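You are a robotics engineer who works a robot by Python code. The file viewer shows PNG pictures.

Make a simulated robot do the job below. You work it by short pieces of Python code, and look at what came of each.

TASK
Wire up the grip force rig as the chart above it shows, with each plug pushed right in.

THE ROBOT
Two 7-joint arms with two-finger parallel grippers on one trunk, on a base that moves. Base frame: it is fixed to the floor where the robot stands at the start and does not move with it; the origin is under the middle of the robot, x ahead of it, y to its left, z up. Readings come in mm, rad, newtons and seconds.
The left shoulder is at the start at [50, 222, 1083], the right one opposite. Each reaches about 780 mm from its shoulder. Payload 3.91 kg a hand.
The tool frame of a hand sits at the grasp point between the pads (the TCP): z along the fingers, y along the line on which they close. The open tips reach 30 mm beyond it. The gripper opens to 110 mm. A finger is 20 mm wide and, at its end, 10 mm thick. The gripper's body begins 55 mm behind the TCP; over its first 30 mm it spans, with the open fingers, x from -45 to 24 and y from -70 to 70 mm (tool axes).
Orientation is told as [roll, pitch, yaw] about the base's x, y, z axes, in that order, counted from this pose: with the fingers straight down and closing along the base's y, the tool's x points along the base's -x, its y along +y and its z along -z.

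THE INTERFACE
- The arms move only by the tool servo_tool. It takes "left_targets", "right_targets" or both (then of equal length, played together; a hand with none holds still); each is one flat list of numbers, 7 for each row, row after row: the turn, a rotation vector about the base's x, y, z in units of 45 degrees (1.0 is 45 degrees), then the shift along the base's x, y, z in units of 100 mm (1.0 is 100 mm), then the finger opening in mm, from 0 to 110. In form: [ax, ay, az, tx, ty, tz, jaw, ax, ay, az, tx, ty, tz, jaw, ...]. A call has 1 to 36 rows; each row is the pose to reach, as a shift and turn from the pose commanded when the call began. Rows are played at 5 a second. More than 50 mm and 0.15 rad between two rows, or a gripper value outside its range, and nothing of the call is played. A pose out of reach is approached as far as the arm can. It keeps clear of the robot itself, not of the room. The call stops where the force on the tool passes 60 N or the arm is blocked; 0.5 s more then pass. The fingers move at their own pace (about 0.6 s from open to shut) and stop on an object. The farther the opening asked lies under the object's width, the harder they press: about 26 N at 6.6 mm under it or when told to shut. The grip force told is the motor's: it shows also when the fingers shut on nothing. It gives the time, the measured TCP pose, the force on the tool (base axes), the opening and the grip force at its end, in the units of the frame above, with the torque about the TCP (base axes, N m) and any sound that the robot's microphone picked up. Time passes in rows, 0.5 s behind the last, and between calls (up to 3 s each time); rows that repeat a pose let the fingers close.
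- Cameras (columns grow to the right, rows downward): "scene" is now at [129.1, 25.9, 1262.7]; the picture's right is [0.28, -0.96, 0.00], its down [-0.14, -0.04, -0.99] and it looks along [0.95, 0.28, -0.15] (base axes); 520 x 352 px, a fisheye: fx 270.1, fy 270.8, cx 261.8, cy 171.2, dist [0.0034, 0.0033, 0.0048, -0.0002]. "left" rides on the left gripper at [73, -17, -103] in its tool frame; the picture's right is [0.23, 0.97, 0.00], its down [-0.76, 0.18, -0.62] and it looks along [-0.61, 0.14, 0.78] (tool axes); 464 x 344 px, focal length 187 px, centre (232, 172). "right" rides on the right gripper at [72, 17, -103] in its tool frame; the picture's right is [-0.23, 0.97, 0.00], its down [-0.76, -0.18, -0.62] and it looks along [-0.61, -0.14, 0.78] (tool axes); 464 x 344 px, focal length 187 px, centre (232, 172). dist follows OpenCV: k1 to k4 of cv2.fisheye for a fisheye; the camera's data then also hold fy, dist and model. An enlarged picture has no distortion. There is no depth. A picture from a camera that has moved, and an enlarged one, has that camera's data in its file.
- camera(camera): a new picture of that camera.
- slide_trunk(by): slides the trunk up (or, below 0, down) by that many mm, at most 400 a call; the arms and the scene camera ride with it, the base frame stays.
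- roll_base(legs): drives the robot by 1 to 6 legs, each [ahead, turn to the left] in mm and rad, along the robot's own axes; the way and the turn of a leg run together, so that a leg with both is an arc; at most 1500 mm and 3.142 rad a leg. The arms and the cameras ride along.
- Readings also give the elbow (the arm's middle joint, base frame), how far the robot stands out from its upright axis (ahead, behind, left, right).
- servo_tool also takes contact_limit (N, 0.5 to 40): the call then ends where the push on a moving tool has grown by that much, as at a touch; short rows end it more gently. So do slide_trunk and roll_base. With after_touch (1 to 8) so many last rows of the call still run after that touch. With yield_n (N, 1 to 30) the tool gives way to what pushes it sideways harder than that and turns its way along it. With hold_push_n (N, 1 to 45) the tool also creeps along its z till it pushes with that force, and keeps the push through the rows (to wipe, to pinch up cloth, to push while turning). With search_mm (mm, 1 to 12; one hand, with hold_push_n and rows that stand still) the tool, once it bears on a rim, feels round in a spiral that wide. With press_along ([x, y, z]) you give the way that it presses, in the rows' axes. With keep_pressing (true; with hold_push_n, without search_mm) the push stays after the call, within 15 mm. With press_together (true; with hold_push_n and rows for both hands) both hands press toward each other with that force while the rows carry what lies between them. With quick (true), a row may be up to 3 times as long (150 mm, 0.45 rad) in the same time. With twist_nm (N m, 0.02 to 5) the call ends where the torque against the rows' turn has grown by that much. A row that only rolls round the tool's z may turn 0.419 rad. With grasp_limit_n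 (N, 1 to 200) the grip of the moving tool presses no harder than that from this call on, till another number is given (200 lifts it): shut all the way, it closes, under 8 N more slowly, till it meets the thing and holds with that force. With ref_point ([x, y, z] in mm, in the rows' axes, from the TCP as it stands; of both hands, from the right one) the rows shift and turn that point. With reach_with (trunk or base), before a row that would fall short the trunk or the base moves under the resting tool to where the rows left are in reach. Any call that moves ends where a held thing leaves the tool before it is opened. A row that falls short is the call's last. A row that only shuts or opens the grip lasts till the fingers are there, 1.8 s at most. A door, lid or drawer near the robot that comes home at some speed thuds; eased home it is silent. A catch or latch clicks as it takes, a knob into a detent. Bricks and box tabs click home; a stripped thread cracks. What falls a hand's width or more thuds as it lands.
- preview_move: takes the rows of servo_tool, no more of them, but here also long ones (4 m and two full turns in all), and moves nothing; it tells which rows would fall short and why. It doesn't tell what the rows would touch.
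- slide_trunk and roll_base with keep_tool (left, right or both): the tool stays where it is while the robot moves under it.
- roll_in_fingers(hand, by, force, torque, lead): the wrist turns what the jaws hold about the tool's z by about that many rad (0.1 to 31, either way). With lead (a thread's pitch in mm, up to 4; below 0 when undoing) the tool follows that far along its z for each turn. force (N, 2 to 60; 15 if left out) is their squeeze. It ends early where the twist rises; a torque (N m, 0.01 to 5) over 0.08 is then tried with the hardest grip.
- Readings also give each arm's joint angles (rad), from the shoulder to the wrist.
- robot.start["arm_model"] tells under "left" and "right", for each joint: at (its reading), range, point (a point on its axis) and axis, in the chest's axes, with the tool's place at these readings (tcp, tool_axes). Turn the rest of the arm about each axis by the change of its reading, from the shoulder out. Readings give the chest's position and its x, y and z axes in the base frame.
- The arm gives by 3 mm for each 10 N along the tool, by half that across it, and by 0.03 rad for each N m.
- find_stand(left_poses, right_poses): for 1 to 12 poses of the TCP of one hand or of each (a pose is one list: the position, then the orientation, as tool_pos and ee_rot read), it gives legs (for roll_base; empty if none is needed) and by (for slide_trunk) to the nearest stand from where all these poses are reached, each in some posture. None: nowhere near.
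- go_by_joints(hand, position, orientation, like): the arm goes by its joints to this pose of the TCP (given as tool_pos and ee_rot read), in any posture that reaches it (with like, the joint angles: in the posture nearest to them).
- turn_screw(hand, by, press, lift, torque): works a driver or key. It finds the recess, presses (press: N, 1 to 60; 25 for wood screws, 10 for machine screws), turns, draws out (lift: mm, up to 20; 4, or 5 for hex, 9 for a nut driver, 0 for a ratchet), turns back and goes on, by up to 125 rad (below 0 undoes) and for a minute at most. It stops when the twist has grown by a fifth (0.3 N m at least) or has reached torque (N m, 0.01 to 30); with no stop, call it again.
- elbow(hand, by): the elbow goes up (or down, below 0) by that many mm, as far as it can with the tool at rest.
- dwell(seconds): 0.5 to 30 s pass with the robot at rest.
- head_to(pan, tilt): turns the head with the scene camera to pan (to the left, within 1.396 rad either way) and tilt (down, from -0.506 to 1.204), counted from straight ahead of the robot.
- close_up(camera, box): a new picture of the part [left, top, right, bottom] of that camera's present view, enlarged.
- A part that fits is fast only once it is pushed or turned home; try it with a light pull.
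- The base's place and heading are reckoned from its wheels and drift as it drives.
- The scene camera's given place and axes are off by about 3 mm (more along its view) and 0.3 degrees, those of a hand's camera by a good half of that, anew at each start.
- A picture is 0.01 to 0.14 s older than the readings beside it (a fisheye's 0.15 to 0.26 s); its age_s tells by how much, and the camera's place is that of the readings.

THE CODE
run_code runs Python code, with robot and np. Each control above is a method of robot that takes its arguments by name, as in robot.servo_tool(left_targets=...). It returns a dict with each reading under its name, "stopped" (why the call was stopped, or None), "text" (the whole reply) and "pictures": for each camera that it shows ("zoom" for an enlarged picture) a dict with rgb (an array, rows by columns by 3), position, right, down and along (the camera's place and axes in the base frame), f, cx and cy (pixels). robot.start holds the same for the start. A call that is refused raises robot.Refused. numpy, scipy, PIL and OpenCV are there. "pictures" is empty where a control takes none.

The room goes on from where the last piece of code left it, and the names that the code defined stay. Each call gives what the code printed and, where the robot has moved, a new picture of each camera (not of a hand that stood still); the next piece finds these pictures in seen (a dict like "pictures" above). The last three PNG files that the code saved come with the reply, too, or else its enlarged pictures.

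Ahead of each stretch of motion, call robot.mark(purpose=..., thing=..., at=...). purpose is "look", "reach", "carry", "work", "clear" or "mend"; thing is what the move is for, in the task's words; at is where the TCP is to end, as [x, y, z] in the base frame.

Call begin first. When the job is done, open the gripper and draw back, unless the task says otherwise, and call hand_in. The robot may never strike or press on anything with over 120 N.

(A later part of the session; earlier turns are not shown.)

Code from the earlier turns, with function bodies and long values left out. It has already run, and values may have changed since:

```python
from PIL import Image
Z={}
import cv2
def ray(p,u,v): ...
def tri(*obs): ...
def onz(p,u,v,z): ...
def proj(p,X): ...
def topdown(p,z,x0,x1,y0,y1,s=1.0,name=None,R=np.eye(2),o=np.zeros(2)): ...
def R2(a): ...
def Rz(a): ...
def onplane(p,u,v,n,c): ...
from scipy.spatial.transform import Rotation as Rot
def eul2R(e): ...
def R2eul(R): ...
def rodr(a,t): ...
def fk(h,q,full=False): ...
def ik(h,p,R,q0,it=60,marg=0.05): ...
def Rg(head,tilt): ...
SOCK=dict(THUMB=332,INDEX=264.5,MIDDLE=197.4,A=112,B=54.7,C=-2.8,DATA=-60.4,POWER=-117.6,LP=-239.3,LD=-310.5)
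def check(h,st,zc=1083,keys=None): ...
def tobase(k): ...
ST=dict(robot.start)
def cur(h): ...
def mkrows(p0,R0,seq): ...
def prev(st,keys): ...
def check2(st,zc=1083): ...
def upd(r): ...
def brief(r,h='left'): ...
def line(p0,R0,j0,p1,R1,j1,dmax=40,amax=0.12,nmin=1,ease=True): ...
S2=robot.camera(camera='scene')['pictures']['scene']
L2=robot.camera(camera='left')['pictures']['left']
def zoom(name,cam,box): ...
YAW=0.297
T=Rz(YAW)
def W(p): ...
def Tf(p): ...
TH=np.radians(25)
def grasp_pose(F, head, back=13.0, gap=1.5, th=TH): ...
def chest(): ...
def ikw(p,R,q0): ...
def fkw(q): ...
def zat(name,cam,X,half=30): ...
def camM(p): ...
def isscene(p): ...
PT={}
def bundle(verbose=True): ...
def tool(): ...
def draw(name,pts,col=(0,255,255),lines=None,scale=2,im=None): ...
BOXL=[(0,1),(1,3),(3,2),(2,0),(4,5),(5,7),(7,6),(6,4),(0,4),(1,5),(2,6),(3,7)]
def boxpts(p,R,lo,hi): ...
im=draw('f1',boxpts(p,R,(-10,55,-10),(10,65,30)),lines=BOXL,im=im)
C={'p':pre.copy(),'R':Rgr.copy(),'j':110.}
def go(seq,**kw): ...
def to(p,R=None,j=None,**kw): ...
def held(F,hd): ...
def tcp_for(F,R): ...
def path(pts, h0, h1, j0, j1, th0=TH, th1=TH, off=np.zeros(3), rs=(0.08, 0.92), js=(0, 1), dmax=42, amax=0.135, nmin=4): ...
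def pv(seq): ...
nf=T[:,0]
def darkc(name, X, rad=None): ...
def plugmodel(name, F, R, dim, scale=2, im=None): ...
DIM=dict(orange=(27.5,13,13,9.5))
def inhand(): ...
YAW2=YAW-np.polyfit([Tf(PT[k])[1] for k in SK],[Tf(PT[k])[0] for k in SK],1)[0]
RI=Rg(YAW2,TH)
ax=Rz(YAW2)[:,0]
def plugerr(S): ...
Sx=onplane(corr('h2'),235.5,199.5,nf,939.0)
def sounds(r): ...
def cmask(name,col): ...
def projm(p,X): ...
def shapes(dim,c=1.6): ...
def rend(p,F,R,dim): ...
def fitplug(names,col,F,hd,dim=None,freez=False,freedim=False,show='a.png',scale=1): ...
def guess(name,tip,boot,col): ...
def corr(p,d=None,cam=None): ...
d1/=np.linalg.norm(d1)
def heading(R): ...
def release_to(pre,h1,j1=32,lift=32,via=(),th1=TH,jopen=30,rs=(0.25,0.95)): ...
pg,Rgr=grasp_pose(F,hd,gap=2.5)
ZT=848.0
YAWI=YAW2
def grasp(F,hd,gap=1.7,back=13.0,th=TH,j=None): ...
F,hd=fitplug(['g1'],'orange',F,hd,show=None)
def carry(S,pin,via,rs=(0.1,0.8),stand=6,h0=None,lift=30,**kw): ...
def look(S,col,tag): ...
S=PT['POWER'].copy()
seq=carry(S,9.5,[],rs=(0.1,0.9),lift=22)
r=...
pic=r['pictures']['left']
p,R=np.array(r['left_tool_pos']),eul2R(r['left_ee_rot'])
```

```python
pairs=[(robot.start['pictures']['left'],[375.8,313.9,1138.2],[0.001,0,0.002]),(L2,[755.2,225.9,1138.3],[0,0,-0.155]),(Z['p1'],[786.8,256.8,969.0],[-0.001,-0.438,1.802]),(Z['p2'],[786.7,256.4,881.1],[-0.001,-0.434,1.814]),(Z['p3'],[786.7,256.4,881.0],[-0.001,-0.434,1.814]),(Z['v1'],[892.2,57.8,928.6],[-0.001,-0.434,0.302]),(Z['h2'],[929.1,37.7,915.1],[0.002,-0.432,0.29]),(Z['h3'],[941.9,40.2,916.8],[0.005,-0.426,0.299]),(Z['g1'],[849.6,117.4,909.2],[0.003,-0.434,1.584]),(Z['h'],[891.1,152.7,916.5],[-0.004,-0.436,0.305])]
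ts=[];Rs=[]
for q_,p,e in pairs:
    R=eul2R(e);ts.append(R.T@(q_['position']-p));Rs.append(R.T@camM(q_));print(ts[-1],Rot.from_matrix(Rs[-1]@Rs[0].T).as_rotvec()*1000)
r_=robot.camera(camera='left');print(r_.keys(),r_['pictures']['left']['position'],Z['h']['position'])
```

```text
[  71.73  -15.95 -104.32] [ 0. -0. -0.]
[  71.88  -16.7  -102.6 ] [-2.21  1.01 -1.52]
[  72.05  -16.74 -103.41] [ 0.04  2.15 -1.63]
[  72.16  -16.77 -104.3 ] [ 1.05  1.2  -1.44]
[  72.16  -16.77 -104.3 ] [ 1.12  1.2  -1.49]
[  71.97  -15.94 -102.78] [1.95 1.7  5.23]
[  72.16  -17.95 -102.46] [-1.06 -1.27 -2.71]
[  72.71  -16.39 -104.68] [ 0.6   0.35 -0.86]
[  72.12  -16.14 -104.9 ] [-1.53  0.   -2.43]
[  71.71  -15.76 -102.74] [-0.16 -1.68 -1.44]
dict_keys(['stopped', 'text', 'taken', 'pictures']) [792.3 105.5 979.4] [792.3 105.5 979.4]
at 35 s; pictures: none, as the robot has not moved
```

```python
CT=(np.mean(ts,0),Rot.from_matrix(np.array(Rs)).mean().as_matrix())
def toolof(name):
    q=Z[name];R=camM(q)@CT[1].T;U_,_,V_=np.linalg.svd(R);R=U_@V_;return q['position']-R@CT[0],R
def refresh(name=None):
    if name is None:
        Z['_']=robot.camera(camera='left')['pictures']['left'];name='_'
    p,R=toolof(name);ST['left_tool_pos']=list(p);ST['left_ee_rot']=list(R2eul(R));return p,R
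p,R=toolof('h0');f=R.T@(F-p);print('f',f,C['f']);f[1]=0;C['f']=f
refresh('h')
Sx=onplane(corr('h'),(458+.5)/2-.5,(404+.5)/2-.5,nf,Tf(S)[0]);print(Tf(S),Tf(Sx),plugerr(Sx))
look(S,'orange','h')
```

```text
f [-11.31   1.8   36.17] [-12.73   0.    36.38]
[ 938.88 -113.47  887.62] [ 938.88 -113.77  889.39] [-15.69  -0.08  -1.28]
plug front - socket [-15.69  -0.39   0.49]
socket predicted at (2x) [464.17 385.65]
at 35 s; pictures: a.png
```

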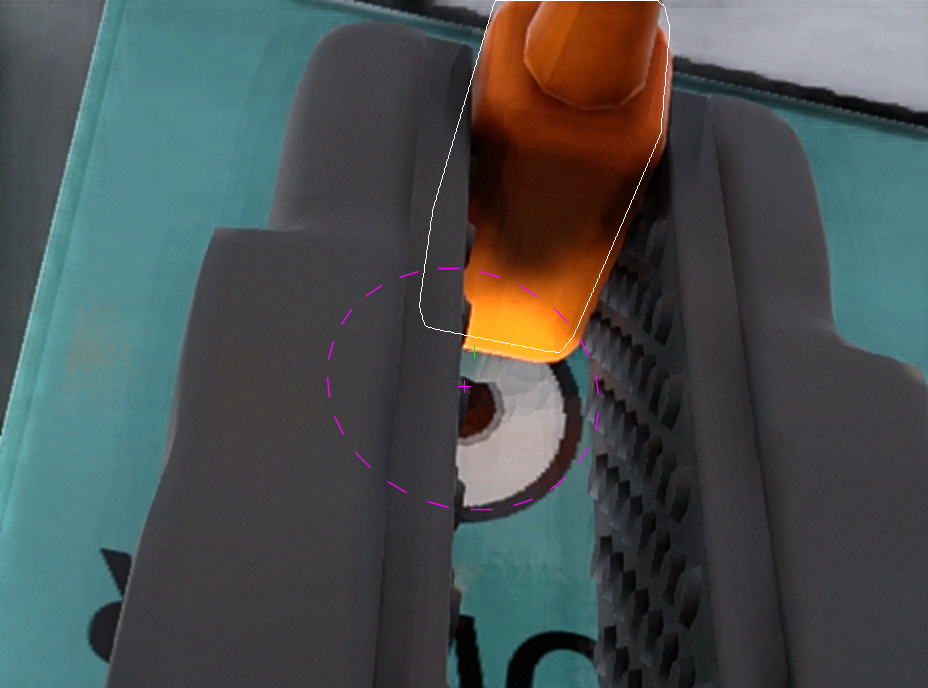

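```python
def push(Sx,dv,dz,what,over=5.5,lim=18):
    e=plugerr(Sx);Rp=Rz(YAWI)
    p1=C['p']+Rp@[2.0,dv,dz];p2=p1+ax*(-e[0]-2.0+over)
    robot.mark(purpose='work',thing=what,at=[float(x) for x in p2-ax*over])
    seq=[(p1,C['R'],0)]+line(p1,C['R'],0,p2,C['R'],0,dmax=3,ease=False)
    r=go(seq,contact_limit=lim);print('F table',Tf(r['left_contact_force']),'plug-socket',plugerr(Sx),sounds(r));return r
def pull(Sx,by=1.6):
    pm,Rm=cur('left');pp=C['p']+ax*((pm-C['p'])@ax-by)
    r=go(to(pp,nmin=2,ease=False));print('pull: F table',Tf(r['left_contact_force']),'plug-socket',plugerr(Sx),sounds(r));return r
r=push(Sx,-0.3,0.6,'orange plug into AMPLIFIER POWER')
if any('snap' in s for s in sounds(r)): r=pull(Sx)
```

```text
stopped: None | t 37.0 pos [907.6, 157.8, 915.8] rot [0.001, -0.424, 0.301] F [-10.1, -2.5, -0.2] T [-0.04, 0.24, 0.02] w 10.8 g 26.9 q [1.855, 0.833, -1.943, 1.693, 1.321, -1.285, 1.367]
  table [ 914.04 -114.72  915.8 ] err [-3.61 -0.91 -1.01] rot err [ 0.87 12.33  2.52]
F table [-10.39   0.57  -0.2 ] plug-socket [ 0.35 -0.81 -1.9 ] ['heard: snap']
stopped: None | t 37.7 pos [907.3, 157.8, 915.5] rot [-0.002, -0.435, 0.3] F [1.1, 0.8, -2.6] T [-0.01, -0.02, -0.02] w 10.8 g 25.8 q [1.855, 0.838, -1.943, 1.709, 1.307, -1.285, 1.381]
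  table [ 913.76 -114.63  915.5 ] err [ 1.31 -0.81 -1.31] rot err [-1.82  1.33  0.25]
pull: F table [ 1.29  0.44 -2.6 ] plug-socket [ 0.38 -0.86 -1.92] []
at 38 s; pictures: scene, left
```

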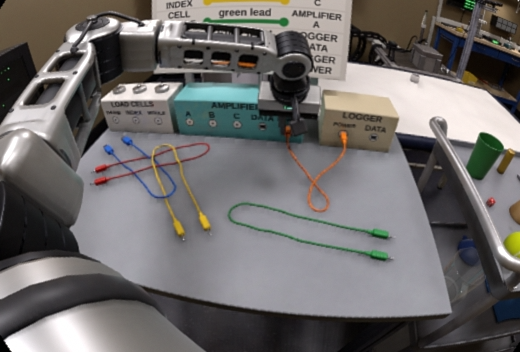

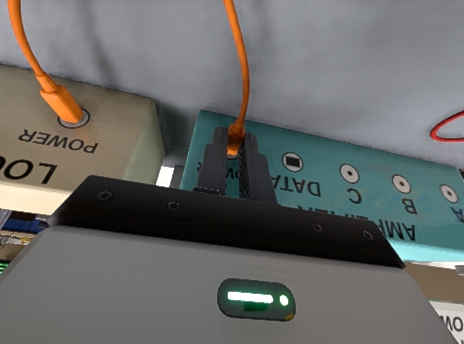

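```python
import datetime;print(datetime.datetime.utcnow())
DIM['blue']=(25,20,11,12)
Fb2,hb2=guess('l2a',(262,77),(174,50),'blue')
Fb2,hb2=fitplug(['l2a'],'blue',Fb2,hb2,show=None)
zat('b2s','scene',Fb2-15*Rz(hb2)[:,0],16)
Fb2,hb2=fitplug(['l2a','b2s'],'blue',Fb2,hb2,freedim=True,show='a.png')
p,R=toolof('f2')
im=draw('f1',boxpts(p,R,(-24,-55,-100),(24,55,-55)),lines=BOXL)
Image.fromarray(np.clip(im*1.6,0,255).astype(np.uint8)).save('b.png')
zoom('rh','right',[0,0,464,344])
Image.fromarray(Z['c2a']['rgb']).crop((20,320,260,460)).resize((960,560),Image.BICUBIC).save('c.png')
```

```text
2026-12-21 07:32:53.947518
blue front [899.84 295.76 853.5 ] heading(table) 59.0 dim [25 20 11 12] x [ 1.35 -0.5  -1.68]
Traceback (most recent call last):
  File "code39", line 7, in <module>
    Fb2,hb2=fitplug(['l2a','b2s'],'blue',Fb2,hb2,freedim=True,show='a.png')
            ~~~~~~~^^^^^^^^^^^^^^^^^^^^^^^^^^^^^^^^^^^^^^^^^^^^^^^^^^^^^^^^
  File "code32", line 41, in fitplug
    x=minimize(cost,x,method='Nelder-Mead',options=dict(initial_simplex=x+np.vstack([np.zeros(len(x)),np.eye(len(x))*min(5,sg*0.7)]),xatol=0.05,fatol=0.2,maxfev=250 if len(x)==3 else 500)).x
      ~~~~~~~~^^^^^^^^^^^^^^^^^^^^^^^^^^^^^^^^^^^^^^^^^^^^^^^^^^^^^^^^^^^^^^^^^^^^^^^^^^^^^^^^^^^^^^^^^^^^^^^^^^^^^^^^^^^^^^^^^^^^^^^^^^^^^^^^^^^^^^^^^^^^^^^^^^^^^^^^^^^^^^^^^^^^^^^^^^^^^^
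  File "code32", line 37, in cost
    Fx,R,dd=unpack(x);c=0
            ~~~~~~^^^
  File "code32", line 28, in unpack
    if freedim: dd[:3]+=x[3:6];Fz=ZT+dd[2]/2
                ^^^^^^^^^^^^^^
numpy._core._exceptions._UFuncOutputCastingError: Cannot cast ufunc 'add' output from dtype('float64') to dtype('int64') with casting rule 'same_kind'
at 38 s; pictures: 146_zoom.png
```

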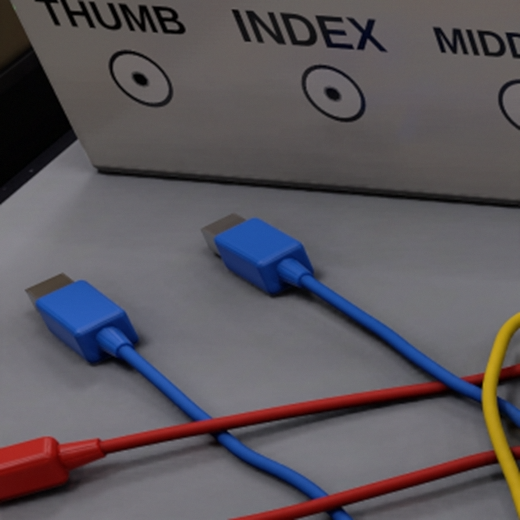

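```python
DIM['blue']=(25.,18.,11.,12.)
Fb2,hb2=fitplug(['l2a','b2s'],'blue',Fb2,hb2,freedim=True,show='a.png')
p,R=toolof('f2')
im=draw('f1',boxpts(p,R,(-24,-55,-100),(24,55,-55)),lines=BOXL)
Image.fromarray(np.clip(im*1.6,0,255).astype(np.uint8)).save('b.png')
Image.fromarray(Z['b2s']['rgb']).crop((10,190,330,380)).resize((1280,760),Image.BICUBIC).save('c.png')
```

```text
blue front [898.08 295.52 854.5 ] heading(table) 62.0 dim [27.49 15.33 13.   12.  ] x [-1.2  -2.11  1.33  2.49 -2.67  2.  ]
at 38 s; pictures: a.png, b.png, c.png
```

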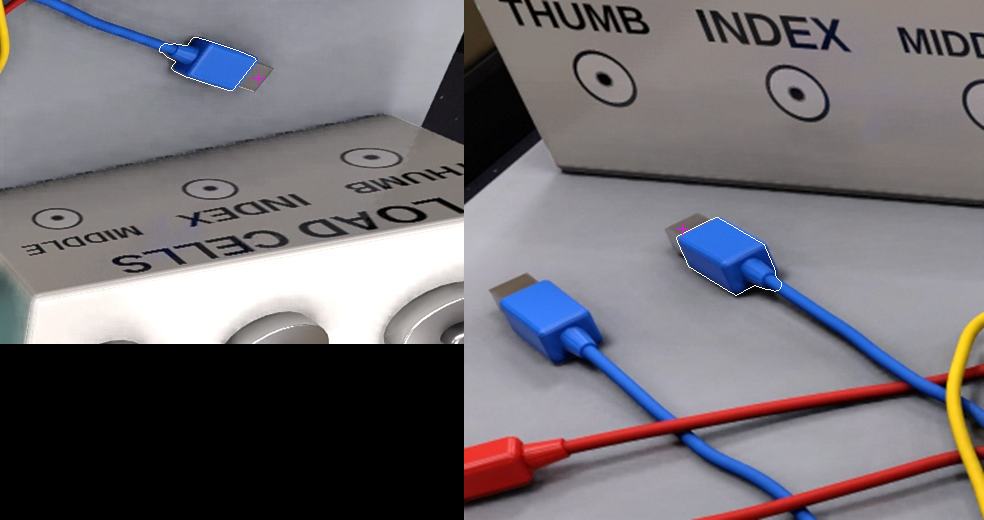

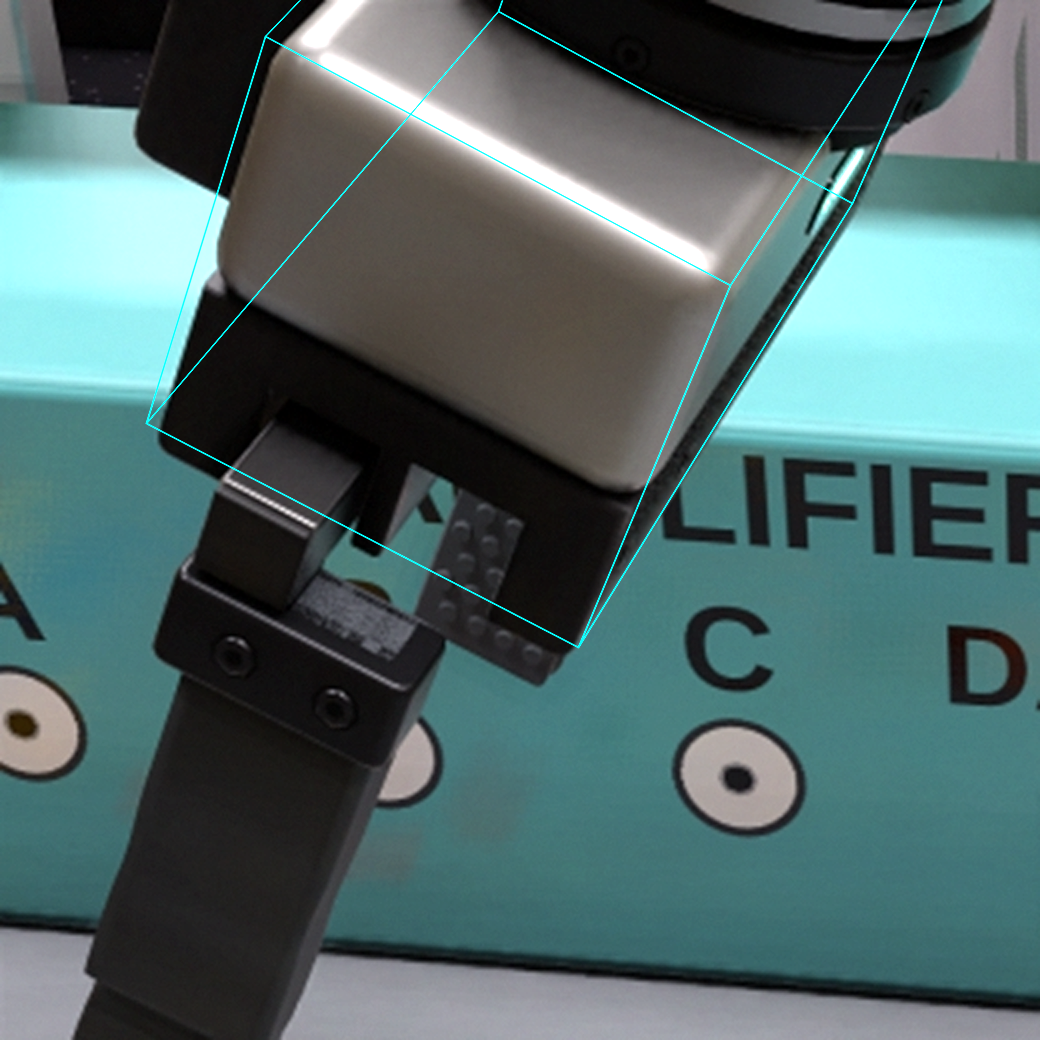

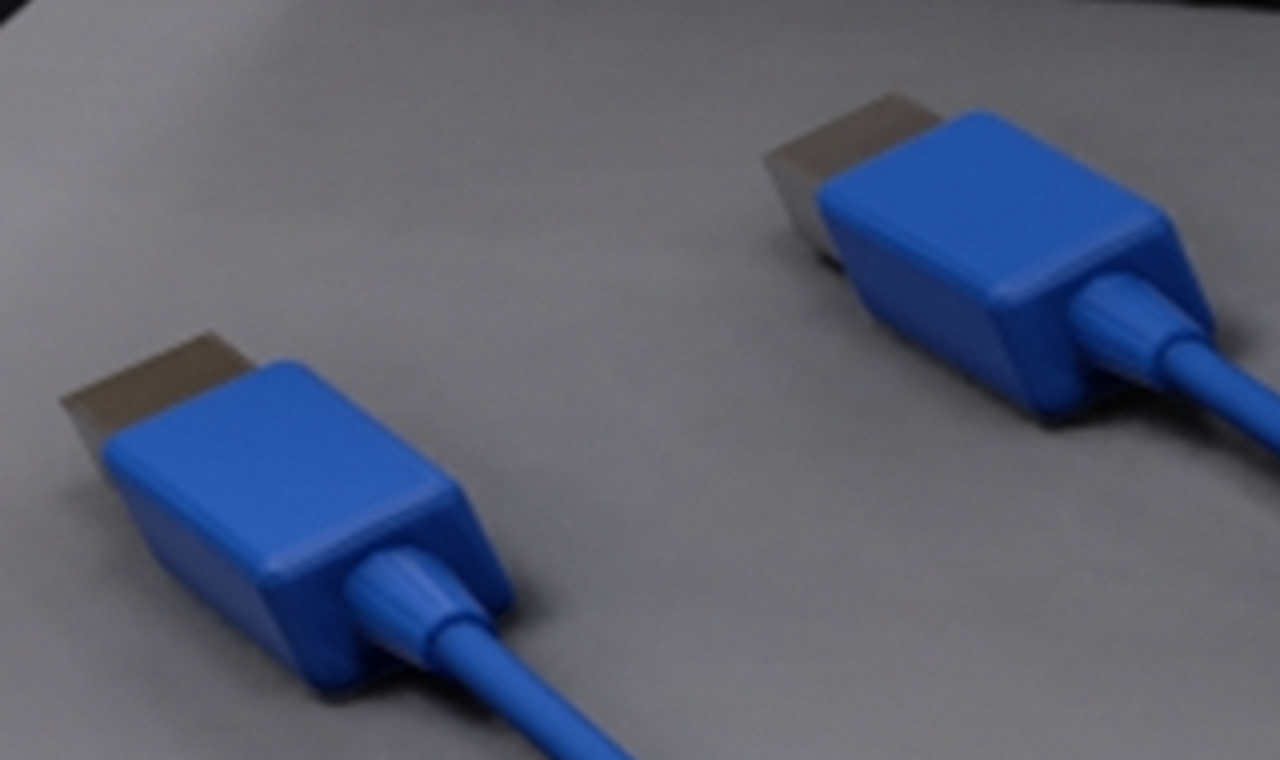

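```python
import time
from scipy.interpolate import splprep,splev
def cr(a,b): return np.stack([a[:,1]*b[:,2]-a[:,2]*b[:,1],a[:,2]*b[:,0]-a[:,0]*b[:,2],a[:,0]*b[:,1]-a[:,1]*b[:,0]],1)
def dot(a,b): return np.einsum('ij,ij->i',a,b)
class Sim:
    def __init__(s,leads,Lg=0.06,mu=0.5,mp=0.005,muc=0.4,rest=1.0):
        X=[];A=[];Q=[];s.ends={};s.rng={};J=[];R0=[];pl=[]
        for nm,P in leads.items():   # P: nodes (mm, z over table), first and last segment are plugs
            n0=len(X);s0=len(A);P=np.array(P)/1000;X+=list(P);n=len(P);s.rng[nm]=(n0,n0+n)
            t=np.diff(P,axis=0);t/=np.linalg.norm(t,axis=1)[:,None];h=np.unwrap(np.arctan2(t[:,1],t[:,0]))
            for i in range(n-1):
                A.append(n0+i);l=np.cross([0,0,1],t[i]);l/=np.linalg.norm(l);Q.append(np.c_[t[i],l,np.cross(t[i],l)]);pl.append(-1 if i==0 else 1 if i==n-2 else 0)
                if i<n-2: J.append(s0+i);R0.append(Rz((h[i+1]-h[i])*rest))
            s.ends[nm+'1']=(s0,n0,n0+1,-1);s.ends[nm+'2']=(s0+n-2,n0+n-1,n0+n-2,1)
        s.x=np.array(X);s.a=np.array(A);s.Q=np.array(Q);s.J=np.array(J);s.R0T=np.array(R0).transpose(0,2,1);s.pl=np.array(pl)
        s.l=np.linalg.norm(s.x[s.a+1]-s.x[s.a],axis=1);lam=0.022;s.m=np.full(len(s.x),lam*0.018);s.r=np.full(len(s.x),0.002)
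        for e in s.ends.values(): s.m[e[1]]=mp*.6;s.m[e[2]]+=mp*.4;s.r[e[1]]=s.r[e[2]]=0.006
        s.I=np.where(s.pl!=0,1e-6,1.5e-7);s.kb=lam*9.81*Lg**3/0.018;s.v=0*s.x;s.w=np.zeros((len(s.a),3));s.mu=mu;s.muc=muc;s.fix={};s.dt=3.5e-4
    def pose(s,e):
        sg,f,b,d=s.ends[e];t=s.x[f]-s.x[b];return s.x[f]*1000,np.arctan2(t[1],t[0]),np.degrees(np.arcsin(t[2]/np.linalg.norm(t))),np.degrees(np.arctan2(s.Q[sg][2,1],s.Q[sg][2,2]))
    def setfix(s,e,F,h):
        sg,f,b,d=s.ends[e];R=Rz(h);s.fix[e]=(sg,f,b,np.array(F)/1000,np.array(F)/1000-R[:,0]*s.l[sg],R if d==1 else Rz(h+np.pi))
    def run(s,Tt,e=None,fn=None):
        dt=s.dt;a=s.a;b=a+1;N=len(s.x);I3=np.eye(3);P=np.where(s.pl!=0)[0]
        for it in range(int(Tt/dt)):
            x=s.x;v=s.v;Q=s.Q
            if e and it%4==0: s.setfix(e,*fn(it*dt/Tt))
            if it%40==0:
                mid=(x[a]+x[b])/2;D=np.linalg.norm(mid[:,None]-mid,axis=2);pi,pj=np.where((D<(s.l[:,None]+s.l)/2+0.014)&(a[:,None]+2<a))
                U_,_,V_=np.linalg.svd(Q);Q=s.Q=U_@V_
            d=Q[:,:,0]*s.l[:,None];f=900*(x[b]-x[a]-d)+0.06*(v[b]-v[a]-cr(s.w,d));F=np.zeros((N,3));F[a]+=f;F[b]-=f;tau=cr(d,f)
            E=Q[s.J+1]@s.R0T@Q[s.J].transpose(0,2,1);th=0.5*np.stack([E[:,2,1]-E[:,1,2],E[:,0,2]-E[:,2,0],E[:,1,0]-E[:,0,1]],1)
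            tq=s.kb*th+4e-5*(s.w[s.J+1]-s.w[s.J]);tau[s.J]+=tq;tau[s.J+1]-=tq
            ph=np.arctan2(Q[P,2,1],Q[P,2,2]);tau[P]-=Q[P,:,0]*(np.tanh(3*np.sin(4*ph))*3e-4*(x[a[P],2]<0.008))[:,None]
            F[:,2]-=9.81*s.m
            if len(pi):
                p=x[a[pi]];u=x[b[pi]]-p;q=x[a[pj]];w=x[b[pj]]-q;r=p-q;uu=dot(u,u);ww=dot(w,w);uw=dot(u,w);ur=dot(u,r);wr=dot(w,r)
                sa=np.clip((uw*wr-ur*ww)/(uu*ww-uw*uw+1e-14),0,1);tb=np.clip((uw*sa+wr)/ww,0,1);sa=np.clip((uw*tb-ur)/uu,0,1)
                nn=r+u*sa[:,None]-w*tb[:,None];ds=np.sqrt(dot(nn,nn))+1e-9
                rad=lambda k,t:np.where(s.pl[k]==0,0.0021,0.0025+0.004*np.clip(np.where(s.pl[k]>0,t,1-t)/0.3,0,1))
                pen=rad(pi,sa)+rad(pj,tb)-ds;k=np.where(pen>0)[0]
                if len(k):
                    nn=nn[k]/ds[k,None];ia=a[pi[k]];ja=a[pj[k]];sa=sa[k,None];tb=tb[k,None]
                    vr=v[ia]*(1-sa)+v[ia+1]*sa-v[ja]*(1-tb)-v[ja+1]*tb;vn=dot(vr,nn);fn_=np.maximum(300*pen[k]-0.1*vn,0);vt=vr-vn[:,None]*nn;sp=np.sqrt(dot(vt,vt))+1e-9
                    fc=nn*fn_[:,None]-vt*np.minimum(s.muc*fn_/sp,0.25)[:,None]
                    np.add.at(F,np.r_[ia,ia+1,ja,ja+1],np.vstack([fc*(1-sa),fc*sa,-fc*(1-tb),-fc*tb]))
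            v+=F/s.m[:,None]*dt;v*=1-4*dt
            jn=np.maximum(-(v[:,2]+0.2*(x[:,2]-s.r)/dt),0);v[:,2]+=jn;sp=np.hypot(v[:,0],v[:,1])+1e-12;v[:,:2]*=np.maximum(0,1-s.mu*jn/sp)[:,None]
            v[:,0]=np.where(x[:,0]>0.938-s.r+0.007*(s.r>0.003),np.minimum(v[:,0],0),v[:,0])
            x+=v*dt;s.w+=tau/s.I[:,None]*dt;s.w*=1-10*dt
            wv=s.w*dt;K=np.zeros((len(a),3,3));K[:,0,1]=-wv[:,2];K[:,0,2]=wv[:,1];K[:,1,2]=-wv[:,0];K=K-K.transpose(0,2,1);s.Q=Q+K@(Q+0.5*K@Q)
            for sg,f_,b_,xf,xb,R in s.fix.values(): x[f_]=xf;x[b_]=xb;v[f_]=0;v[b_]=0;s.Q[sg]=R;s.w[sg]=0
    def carry(s,e,pts,h1,Tt=2.5,rs=(0.1,0.8),wrap=None):
        from scipy.interpolate import PchipInterpolator
        F,h0,_,_=s.pose(e)
        if wrap is not None: h0=(h0-wrap+np.pi)%(2*np.pi)-np.pi+wrap
        pts=np.array([F,F+[0,0,25]]+list(pts),float);t=np.r_[0,np.cumsum(np.linalg.norm(np.diff(pts,axis=0),axis=1)**0.7)];cs=PchipInterpolator(t/t[-1],pts,axis=0)
        sm=lambda y:y*y*(3-2*y)
        s.run(Tt,e,lambda u:(cs(u),h0+(h1-h0)*sm(np.clip((u-rs[0])/(rs[1]-rs[0]),0,1))));s.run(0.7)
    def pic(s,title=''):
        im=np.full((420,780,3),120,np.uint8);cv2.rectangle(im,(0,0),(780,22),(200,200,200),-1);cols=dict(R=(220,30,30),B=(30,90,255),Y=(240,220,0),O=(255,130,0),G=(0,170,40));L=[]
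        for nm,(i0,i1) in s.rng.items():
            for i in range(i0,i1-1):
                for t in np.linspace(0,1,16 if i in(i0,i1-2) else 9):
                    p=(s.x[i]*(1-t)+s.x[i+1]*t)*1000;L.append((p[2],(int(390-p[1]),int(960-p[0])),6 if (i==i0 and t<.72) or (i==i1-2 and t>.28) else 2,cols[nm]))
        for z,c,r_,col in sorted(L,key=lambda q:q[0]): cv2.circle(im,c,r_,col,-1)
        for e in s.ends:
            F=s.pose(e)[0];cv2.putText(im,e,(int(390-F[1])+6,int(960-F[0])-6),0,0.45,(0,0,0))
        cv2.putText(im,title,(10,410),0,0.6,(255,255,255),2);return im
def mklead(F1,h1,mid,F2,h2,ups=()):
    b1=np.array(F1[:2])-37.5*np.array([np.cos(h1),np.sin(h1)]);b2=np.array(F2[:2])-37.5*np.array([np.cos(h2),np.sin(h2)])
    P=np.array([b1]+[m[:2] for m in mid]+[b2]);tck,_=splprep(P.T,s=len(P)*0.6);D=np.array(splev(np.linspace(0,1,600),tck)).T
    sl=np.r_[0,np.cumsum(np.linalg.norm(np.diff(D,axis=0),axis=1))];n=int(round(sl[-1]/18));ss=np.linspace(0,sl[-1],n+1)
    N=np.c_[np.interp(ss,sl,D[:,0]),np.interp(ss,sl,D[:,1]),np.full(n+1,2.)];N[0,2]=N[-1,2]=6
    for c,hh in ups: N[:,2]=np.maximum(N[:,2],2+hh*np.clip((34-np.linalg.norm(N[:,:2]-c[:2],axis=1))/16,0,1))
    print('length',sl[-1].round())
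    return np.vstack([[F1[0],F1[1],6],N,[F2[0],F2[1],6]])
px=lambda p,L,z=850:[Tf(onz(corr(p),u,v,z)) for u,v in L]
Z['S2']=S2
O=mklead([828,40],np.radians(86.8),px('S2',[(245,171),(270,174),(295,178),(311,178),(318,173),(312,167),(295,163),(270,160),(250,157)]),[872,38],np.radians(86.5))
print('target apex',px('S2',[(386,203)]))
ims=[];t0=time.time()
for Lg,mu in [(0.05,0.5),(0.075,0.5),(0.1,0.5),(0.075,0.25)]:
    s=Sim({'O':O},Lg,mu);s.run(0.1);s.carry('O1',[[860,-110,77],[896,-205,54],[924,-237,40],[938,-237,40]],0,Tt=3,rs=(0.12,0.8))
    print(Lg,mu,s.pose('O2'),time.time()-t0);ims.append(s.pic(str((Lg,mu)))[:,330:])
Image.fromarray(np.hstack(ims)).save('a.png')
```

```text
length 390.0
target apex [array([ 775.07, -316.93,  850.  ])]
0.05 0.5 (array([872.,  38.,   6.]), np.float64(1.5096759699769393), np.float64(0.0), np.float64(0.539208724623474)) 3.8521149158477783
0.075 0.5 (array([872.8 ,  20.25,   6.  ]), np.float64(1.4062505700854493), np.float64(2.6501143765648385e-15), np.float64(0.8048192052145893)) 8.287768602371216
0.1 0.5 (array([ 848.81, -137.16,    6.  ]), np.float64(1.3224339670693859), np.float64(2.6498872672764434e-15), np.float64(0.8929574227690507)) 12.75339126586914
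0.075 0.25 (array([ 861.25, -141.35,    6.  ]), np.float64(1.5004333612865), np.float64(2.6500700656308845e-15), np.float64(0.8250165652772422)) 16.42513132095337
at 38 s; pictures: a.png
```

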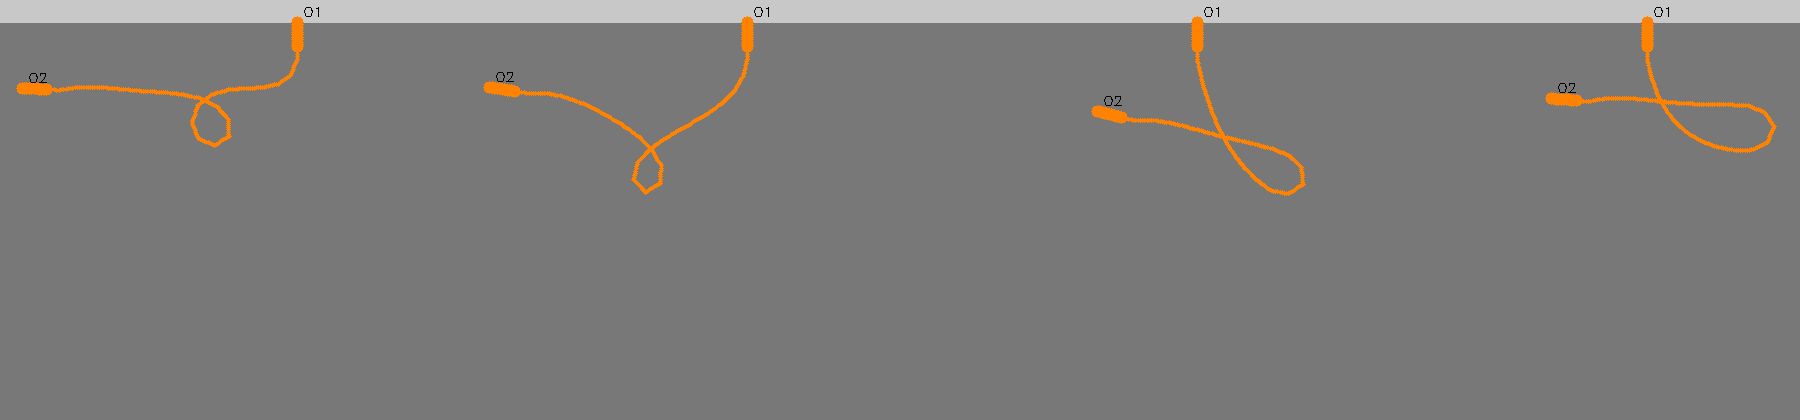

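```python
import copy
DIM['blue']=(27.5,15.5,13.,9.5);DIM['red']=DIM['yellow']=DIM['green']=(28.,11.2,11.6,14.)
c=lambda u,v:px('l2c',[(u,v)],852)[0]
Bm=px('l2c',[(330,157),(295,140),(260,129),(220,115),(180,95),(140,68),(110,42),(85,33),(55,42),(38,70),(35,105),(55,135),(90,160),(135,187),(160,203),(190,212),(240,231)],852)
Rm=px('l2c',[(270,70),(220,115),(180,150),(140,182),(100,208),(78,228),(45,255),(15,285),(8,315),(25,334),(60,322),(95,297),(120,280),(160,242),(190,218),(240,180),(295,140),(325,118)],852)
Ym=px('l2c',[(8,0),(30,25),(50,48),(85,95),(120,140),(150,178),(172,208),(180,245),(165,275),(135,286),(110,275),(92,250),(78,230),(55,205),(40,175),(15,148),(0,132)],854)
Fb1,hb1=guess('l2c',(424,194),(358,168),'blue');Fr2,hr2=guess('l2c',(444,22),(350,100),'red')
Fr1=np.array([738,281,854.]);hr1=np.radians(122.4)+YAW
Fy1=PT['y1t']+14*(PT['y1b']-PT['y1t'])/51.5;hy1=np.arctan2(*(PT['y1t']-PT['y1b'])[1::-1]);Fy2=PT['y2t']+14*(PT['y2b']-PT['y2t'])/51.5;hy2=np.arctan2(*(PT['y2t']-PT['y2b'])[1::-1])
print(Tf(Fb1),np.degrees(hb1-YAW),Tf(Fr2),np.degrees(hr2-YAW),c(320,33))
def tangle():
    return dict(B=mklead(Tf(Fb1),hb1-YAW,Bm,Tf(Fb2),hb2-YAW,[(c(50,46),4.5),(c(190,213),4.5)]),
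      R=mklead([742,283],hr1-YAW,Rm,Tf(Fr2),hr2-YAW,[(c(220,115),4.5),(c(295,140),4.5),(c(135,185),7)]),
      Y=mklead(Tf(Fy1),hy1-YAW,Ym,Tf(Fy2),hy2-YAW,[(c(150,178),12),(c(175,215),12),(c(120,283),5),(c(78,230),5)]))
TG=tangle();s0=Sim(TG,0.093,0.5);s0.run(0.4)
SV={k:Tf(PT[k])[1] for k in SOCK}
def plug(s,e,k,via=(),h1=0,**kw):
    s=copy.deepcopy(s);v=SV[k];s.carry(e,list(via)+[[902,v,44],[938,v,40]],h1,**kw);return s
def sheet(L,name='a.png',w=2):
    ims=[s.pic(t) for t,s in L];ims+=[0*ims[0]]*(-len(ims)%w);Image.fromarray(np.vstack([np.hstack(ims[i:i+w]) for i in range(0,len(ims),w)])).resize((1200,int(420*len(ims)/w*1200/(780*w))),Image.LANCZOS).save(name)
t0=time.time()
a=plug(s0,'B2','DATA',[[905,190,125],[910,90,150],[912,0,110]]);b=plug(s0,'R1','B',[[800,180,90],[870,90,70]]);c_=plug(s0,'R1','THUMB',[[820,330,60]])
sheet([('start',s0),('B2 DATA',a),('R1 B',b),('R1 THUMB',c_)]);print(time.time()-t0)
```

```text
[856.48 331.95 854.5 ] 61.13204927536101 [774.83 309.55 853.8 ] 124.13319524940404 [757.33 253.45 852.  ]
length 476.0
length 490.0
length 494.0
20.378443002700806
at 38 s; pictures: a.png
```

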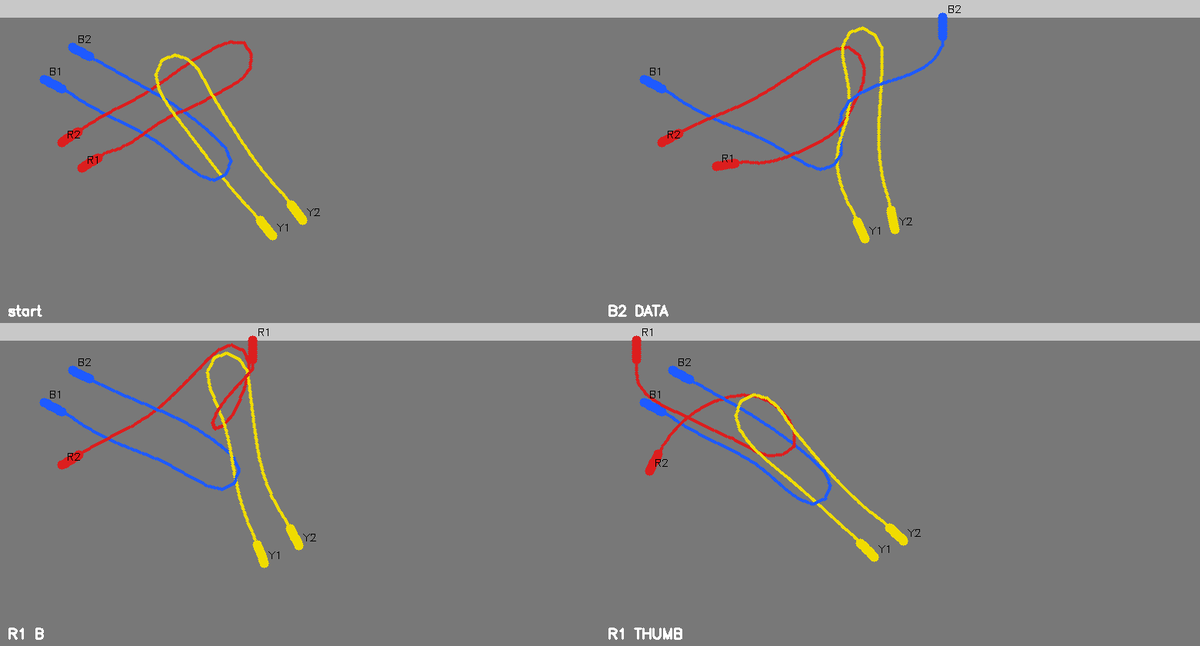

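```python
def tens(s):
    d=s.Q[:,:,0]*s.l[:,None];f=900*np.linalg.norm(s.x[s.a+1]-s.x[s.a]-d,axis=1);return f[s.pl==0].max()
def gen(s,e,k,H=90,wrap=None,**kw):
    F=s.pose(e)[0];E=np.array([880,SV[k],H*0.75]);m=(F+E)/2;m[2]=H;m[0]=min(m[0],900)
    return plug(s,e,k,[m] ,Tt=2.0+np.linalg.norm(F-E)/500,wrap=wrap,**kw)
def plan(s,steps,**kw):
    L=[]
    for st in steps:
        s=gen(s,*st,**kw);fr=[e for e in s.ends if e not in s.fix]
        print(st,'T %.2f'%tens(s),' '.join('%s z%.0f p%.0f r%.0f'%(e,s.pose(e)[0][2],s.pose(e)[2],s.pose(e)[3]) for e in fr));L.append((st[0]+' '+st[1],s))
    return L
def sheet(L,name='a.png',w=3,W_=1500):
    ims=[s.pic(t)[:420] for t,s in L];ims+=[0*ims[0]]*(-len(ims)%w);im=np.vstack([np.hstack(ims[i:i+w]) for i in range(0,len(ims),w)])
    Image.fromarray(im).resize((W_,int(im.shape[0]*W_/im.shape[1])),Image.LANCZOS).save(name)
t0=time.time()
L1=[('B2 DATA',a)]+plan(a,[('R2','B'),('B1','LD'),('R1','THUMB'),('Y2','INDEX'),('Y1','C')]);sheet(L1,'a.png')
L3=plan(s0,[('B1','DATA'),('B2','LD'),('R1','THUMB'),('R2','B'),('Y2','INDEX'),('Y1','C')]);sheet(L3,'b.png');print(time.time()-t0)
```

```text
('R2', 'B') T 0.10 B1 z6 p0 r-1 R1 z6 p0 r-0 Y1 z6 p0 r-2 Y2 z6 p0 r1
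('B1', 'LD') T 0.15 R1 z6 p0 r-1 Y1 z6 p0 r1 Y2 z6 p0 r-0
('R1', 'THUMB') T 0.30 Y1 z6 p0 r-3 Y2 z6 p0 r1
('Y2', 'INDEX') T 0.24 Y1 z6 p-2 r-1
('Y1', 'C') T 0.16 
('B1', 'DATA') T 0.13 B2 z6 p0 r-1 R1 z6 p0 r-1 R2 z6 p0 r0 Y1 z6 p0 r-0 Y2 z6 p0 r0
('B2', 'LD') T 0.13 R1 z6 p-3 r-3 R2 z6 p0 r-0 Y1 z6 p0 r-1 Y2 z6 p0 r0
('R1', 'THUMB') T 0.24 R2 z14 p5 r14 Y1 z6 p0 r178 Y2 z6 p0 r-178
('R2', 'B') T 0.14 Y1 z6 p0 r-180 Y2 z6 p0 r180
('Y2', 'INDEX') T 0.23 Y1 z6 p0 r-3
('Y1', 'C') T 0.38 
83.42643547058105
at 38 s; pictures: a.png, b.png
```

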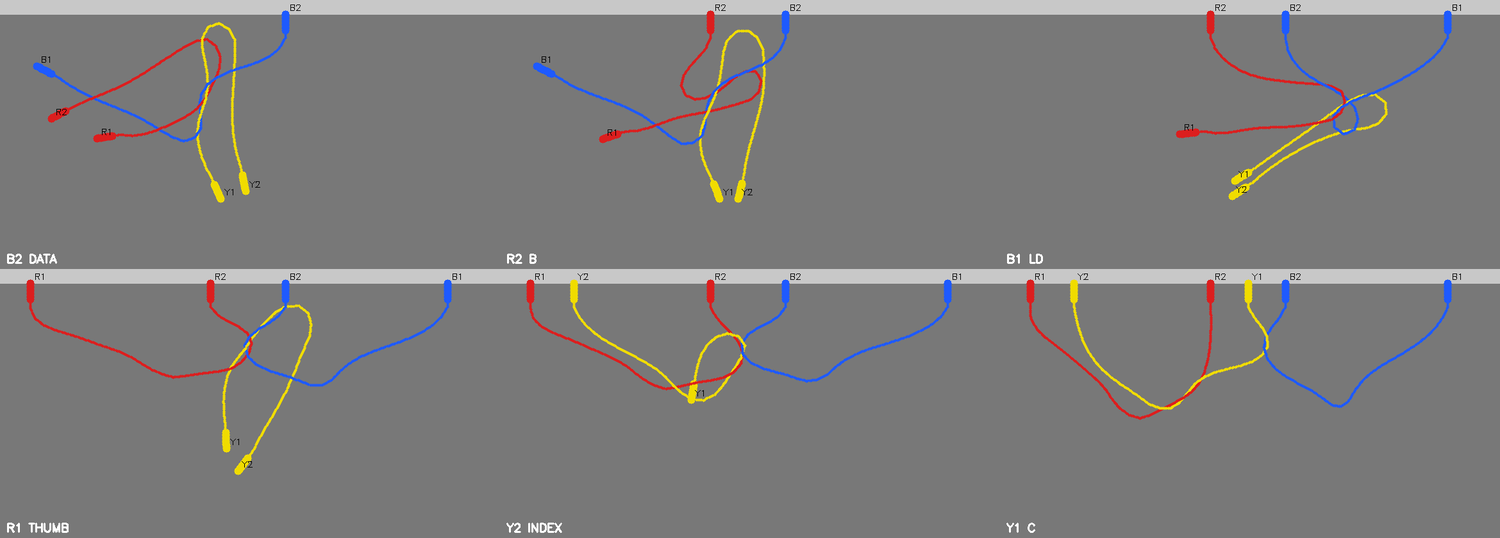

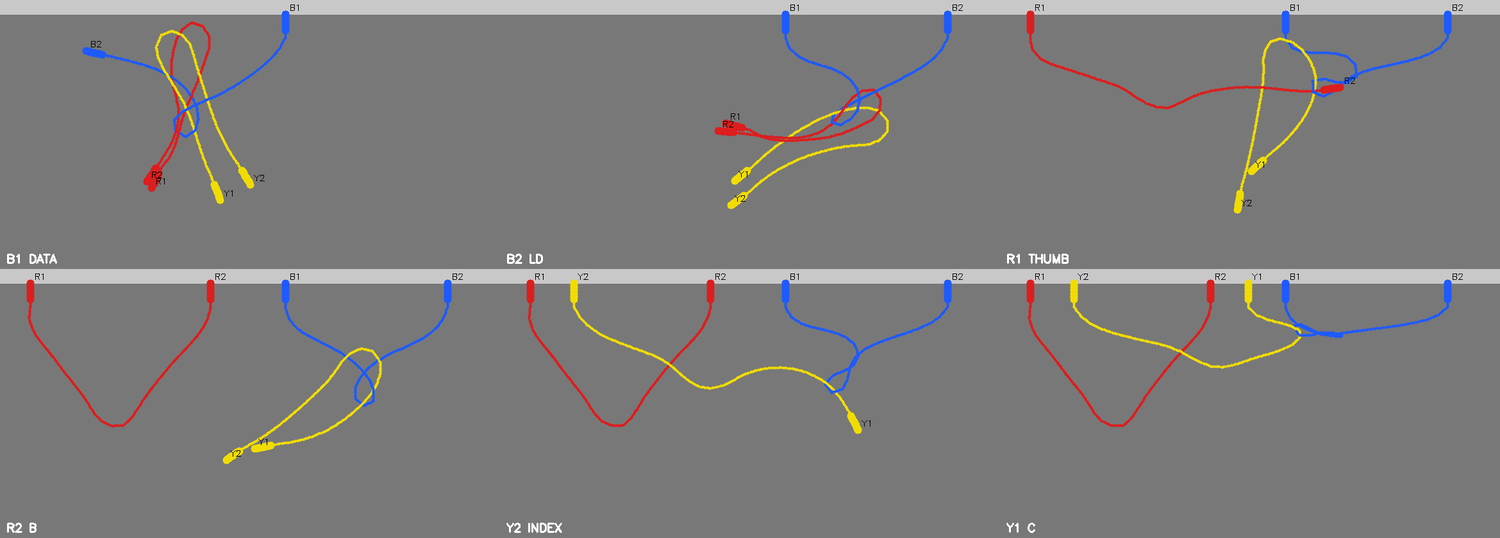

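```python
Z['S']=robot.camera(camera='scene')['pictures']['scene']
Fg1,hg1=guess('S',(394,258),(367,253),'green');Fg2,hg2=guess('S',(395,236),(368,231),'green')
Gm=px('S',[(345,252),(320,248),(295,240),(270,232),(245,226),(232,220),(229,212),(236,205),(255,206),(280,213),(305,220),(330,225),(350,228)])
TG['G']=mklead(Tf(Fg1),hg1-YAW,Gm,Tf(Fg2),hg2-YAW)
s0=Sim(TG,0.093,0.5);s0.run(0.4);t0=time.time()
a=plug(s0,'B2','DATA',[[905,190,125],[910,90,150],[912,0,110]]);a2=gen(a,'R2','B')
L5=plan(a2,[('Y1','C'),('B1','LD'),('R1','THUMB'),('Y2','INDEX'),('G2','MIDDLE'),('G1','A')]);sheet(L5,'a.png')
L6=plan(a2,[('Y2','C'),('B1','LD'),('R1','THUMB'),('Y1','INDEX'),('G2','MIDDLE'),('G1','A')]);sheet(L6,'b.png');print(time.time()-t0)
```

```text
length 503.0
('Y1', 'C') T 0.11 B1 z6 p0 r-123 R1 z6 p-0 r-0 Y2 z6 p0 r1 G1 z6 p0 r-1 G2 z6 p0 r-0
('B1', 'LD') T 0.08 R1 z6 p-5 r0 Y2 z6 p0 r-6 G1 z6 p0 r-1 G2 z6 p0 r-0
('R1', 'THUMB') T 0.19 Y2 z6 p0 r3 G1 z6 p0 r-1 G2 z6 p0 r-0
('Y2', 'INDEX') T 0.26 G1 z6 p0 r-1 G2 z6 p0 r-0
('G2', 'MIDDLE') T 0.26 G1 z6 p0 r-1
('G1', 'A') T 0.26 
('Y2', 'C') T 0.07 B1 z6 p0 r-1 R1 z6 p0 r-0 Y1 z6 p0 r-1 G1 z6 p0 r-1 G2 z6 p0 r-0
('B1', 'LD') T 0.16 R1 z6 p0 r0 Y1 z6 p0 r-0 G1 z6 p0 r-1 G2 z6 p0 r-0
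('R1', 'THUMB') T 0.27 Y1 z6 p0 r-0 G1 z6 p0 r-1 G2 z6 p0 r-0
('Y1', 'INDEX') T 0.25 G1 z6 p0 r-1 G2 z6 p0 r-0
('G2', 'MIDDLE') T 0.25 G1 z6 p0 r-1
('G1', 'A') T 0.25 
114.75281620025635
at 38 s; pictures: a.png, b.png
```

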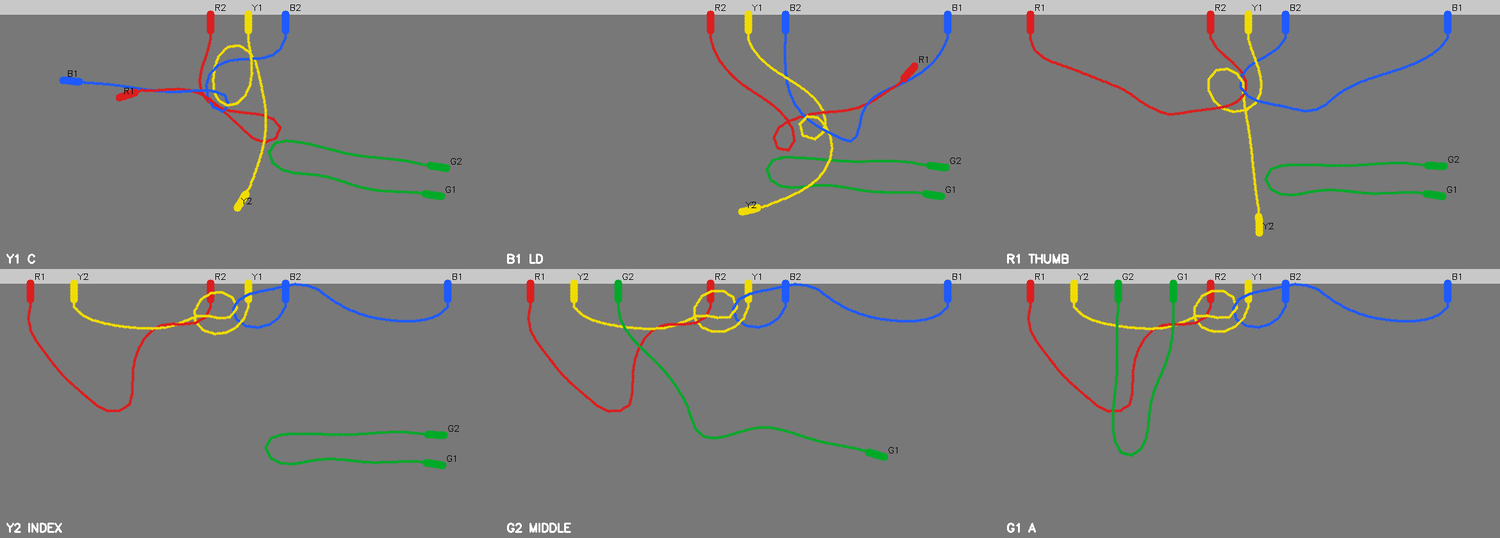

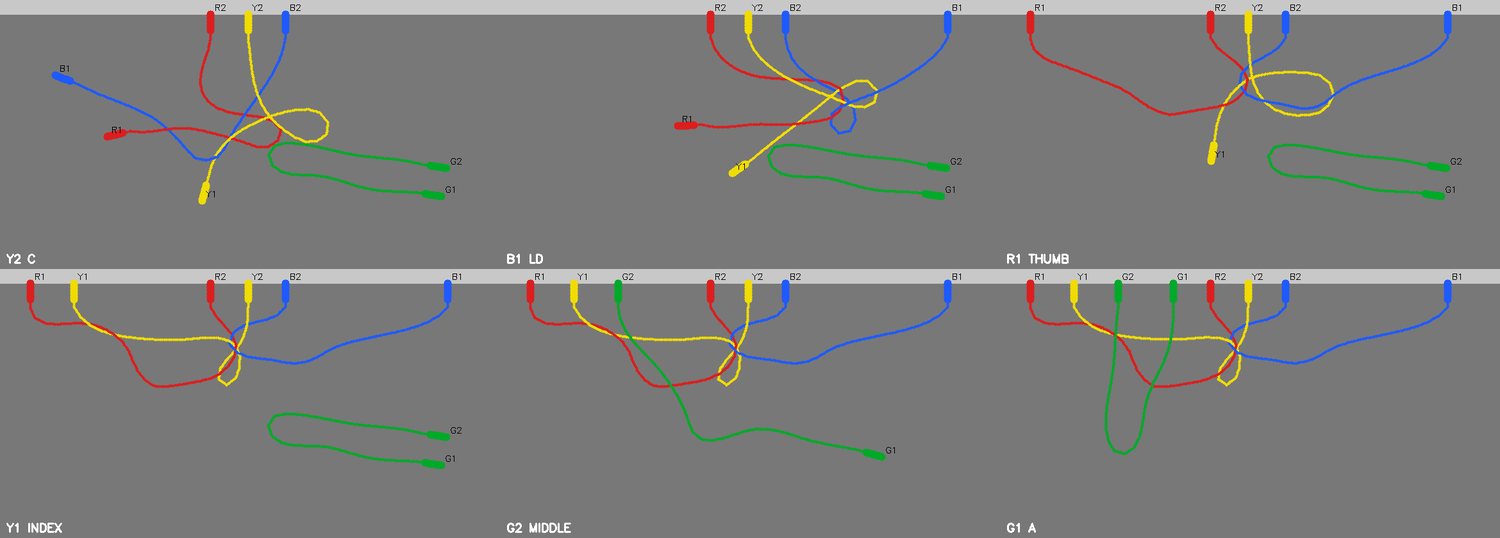

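```python
def clearance(seq):
    # least distance of the gripper body / finger corners from the boxes (u>938, z<949; buttons to 970)
    pts=np.array([[x,y,z] for x in(-24,0,24) for y in(-56,0,56) for z in(-55,-75,-100)]+[[-45,y,z] for y in(-45,45) for z in(-70,-100)]+[[x,y,30] for x in(-10,10) for y in(-30,30)]+[[95,y,z] for y in(-40,5) for z in(-125,-85)]);best=1e9;low=1e9
    for p,R,j in seq:
        q=(p+pts@R.T)@T;dd=np.hypot(np.maximum(938.2-q[:,0],0),np.maximum(q[:,2]-949,0));best=min(best,dd.min());low=min(low,q[:,2].min()-ZT)
    return round(best,1),round(low,1)
hg=hb2-np.radians(5);Fg=Fb2+W([-2.5,1.3,0])
pg,Rgr=grasp_pose(Fg,hg,gap=1.7);print(clearance([(pg,Rgr,0)]))
seq=release_to(pg+[0,0,28],hg,j1=36,via=[W([880,-40,958]),W([872,200,950])],rs=(0.3,0.9));print(clearance(seq[2:]))
if pv(seq):
    robot.mark(purpose='reach',thing='blue lead, first plug',at=[float(x) for x in pg])
    r=go(seq);print(sounds(r))
    zat('g1','left',Fb2-15*Rz(hb2)[:,0],40)
    F,hd=fitplug(['g1','l2a','b2s'],'blue',Fb2,hb2,freedim=True)
    zat('chk','scene',(PT['POWER']+PT['LP'])/2,45);Image.fromarray(Z['chk']['rgb']).save('c.png')
```

```text
(np.float64(10.5), np.float64(1.7))
(np.float64(17.4), np.float64(29.7))
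15 rows: every row is in reach
stopped: None | t 41.3 pos [762.4, 521.0, 910.1] rot [0.0, -0.435, 1.291] F [-0.5, 0.6, 0.2] T [0.01, -0.01, -0.01] w 35.9 g 0.1 q [1.916, 1.677, -1.878, 1.714, 1.105, -1.574, 1.48]
  table [881.49 275.07 910.1 ] err [-0.1  -0.22  0.98] rot err [-1.12  0.73 -0.72]
[]
blue front [899.05 296.24 853.95] heading(table) 61.7 dim [29.03 15.73 11.91  9.5 ] x [ 0.5   0.23 -0.12  1.53  0.23 -1.09]
at 41 s; pictures: scene, left, a.png, c.png
```

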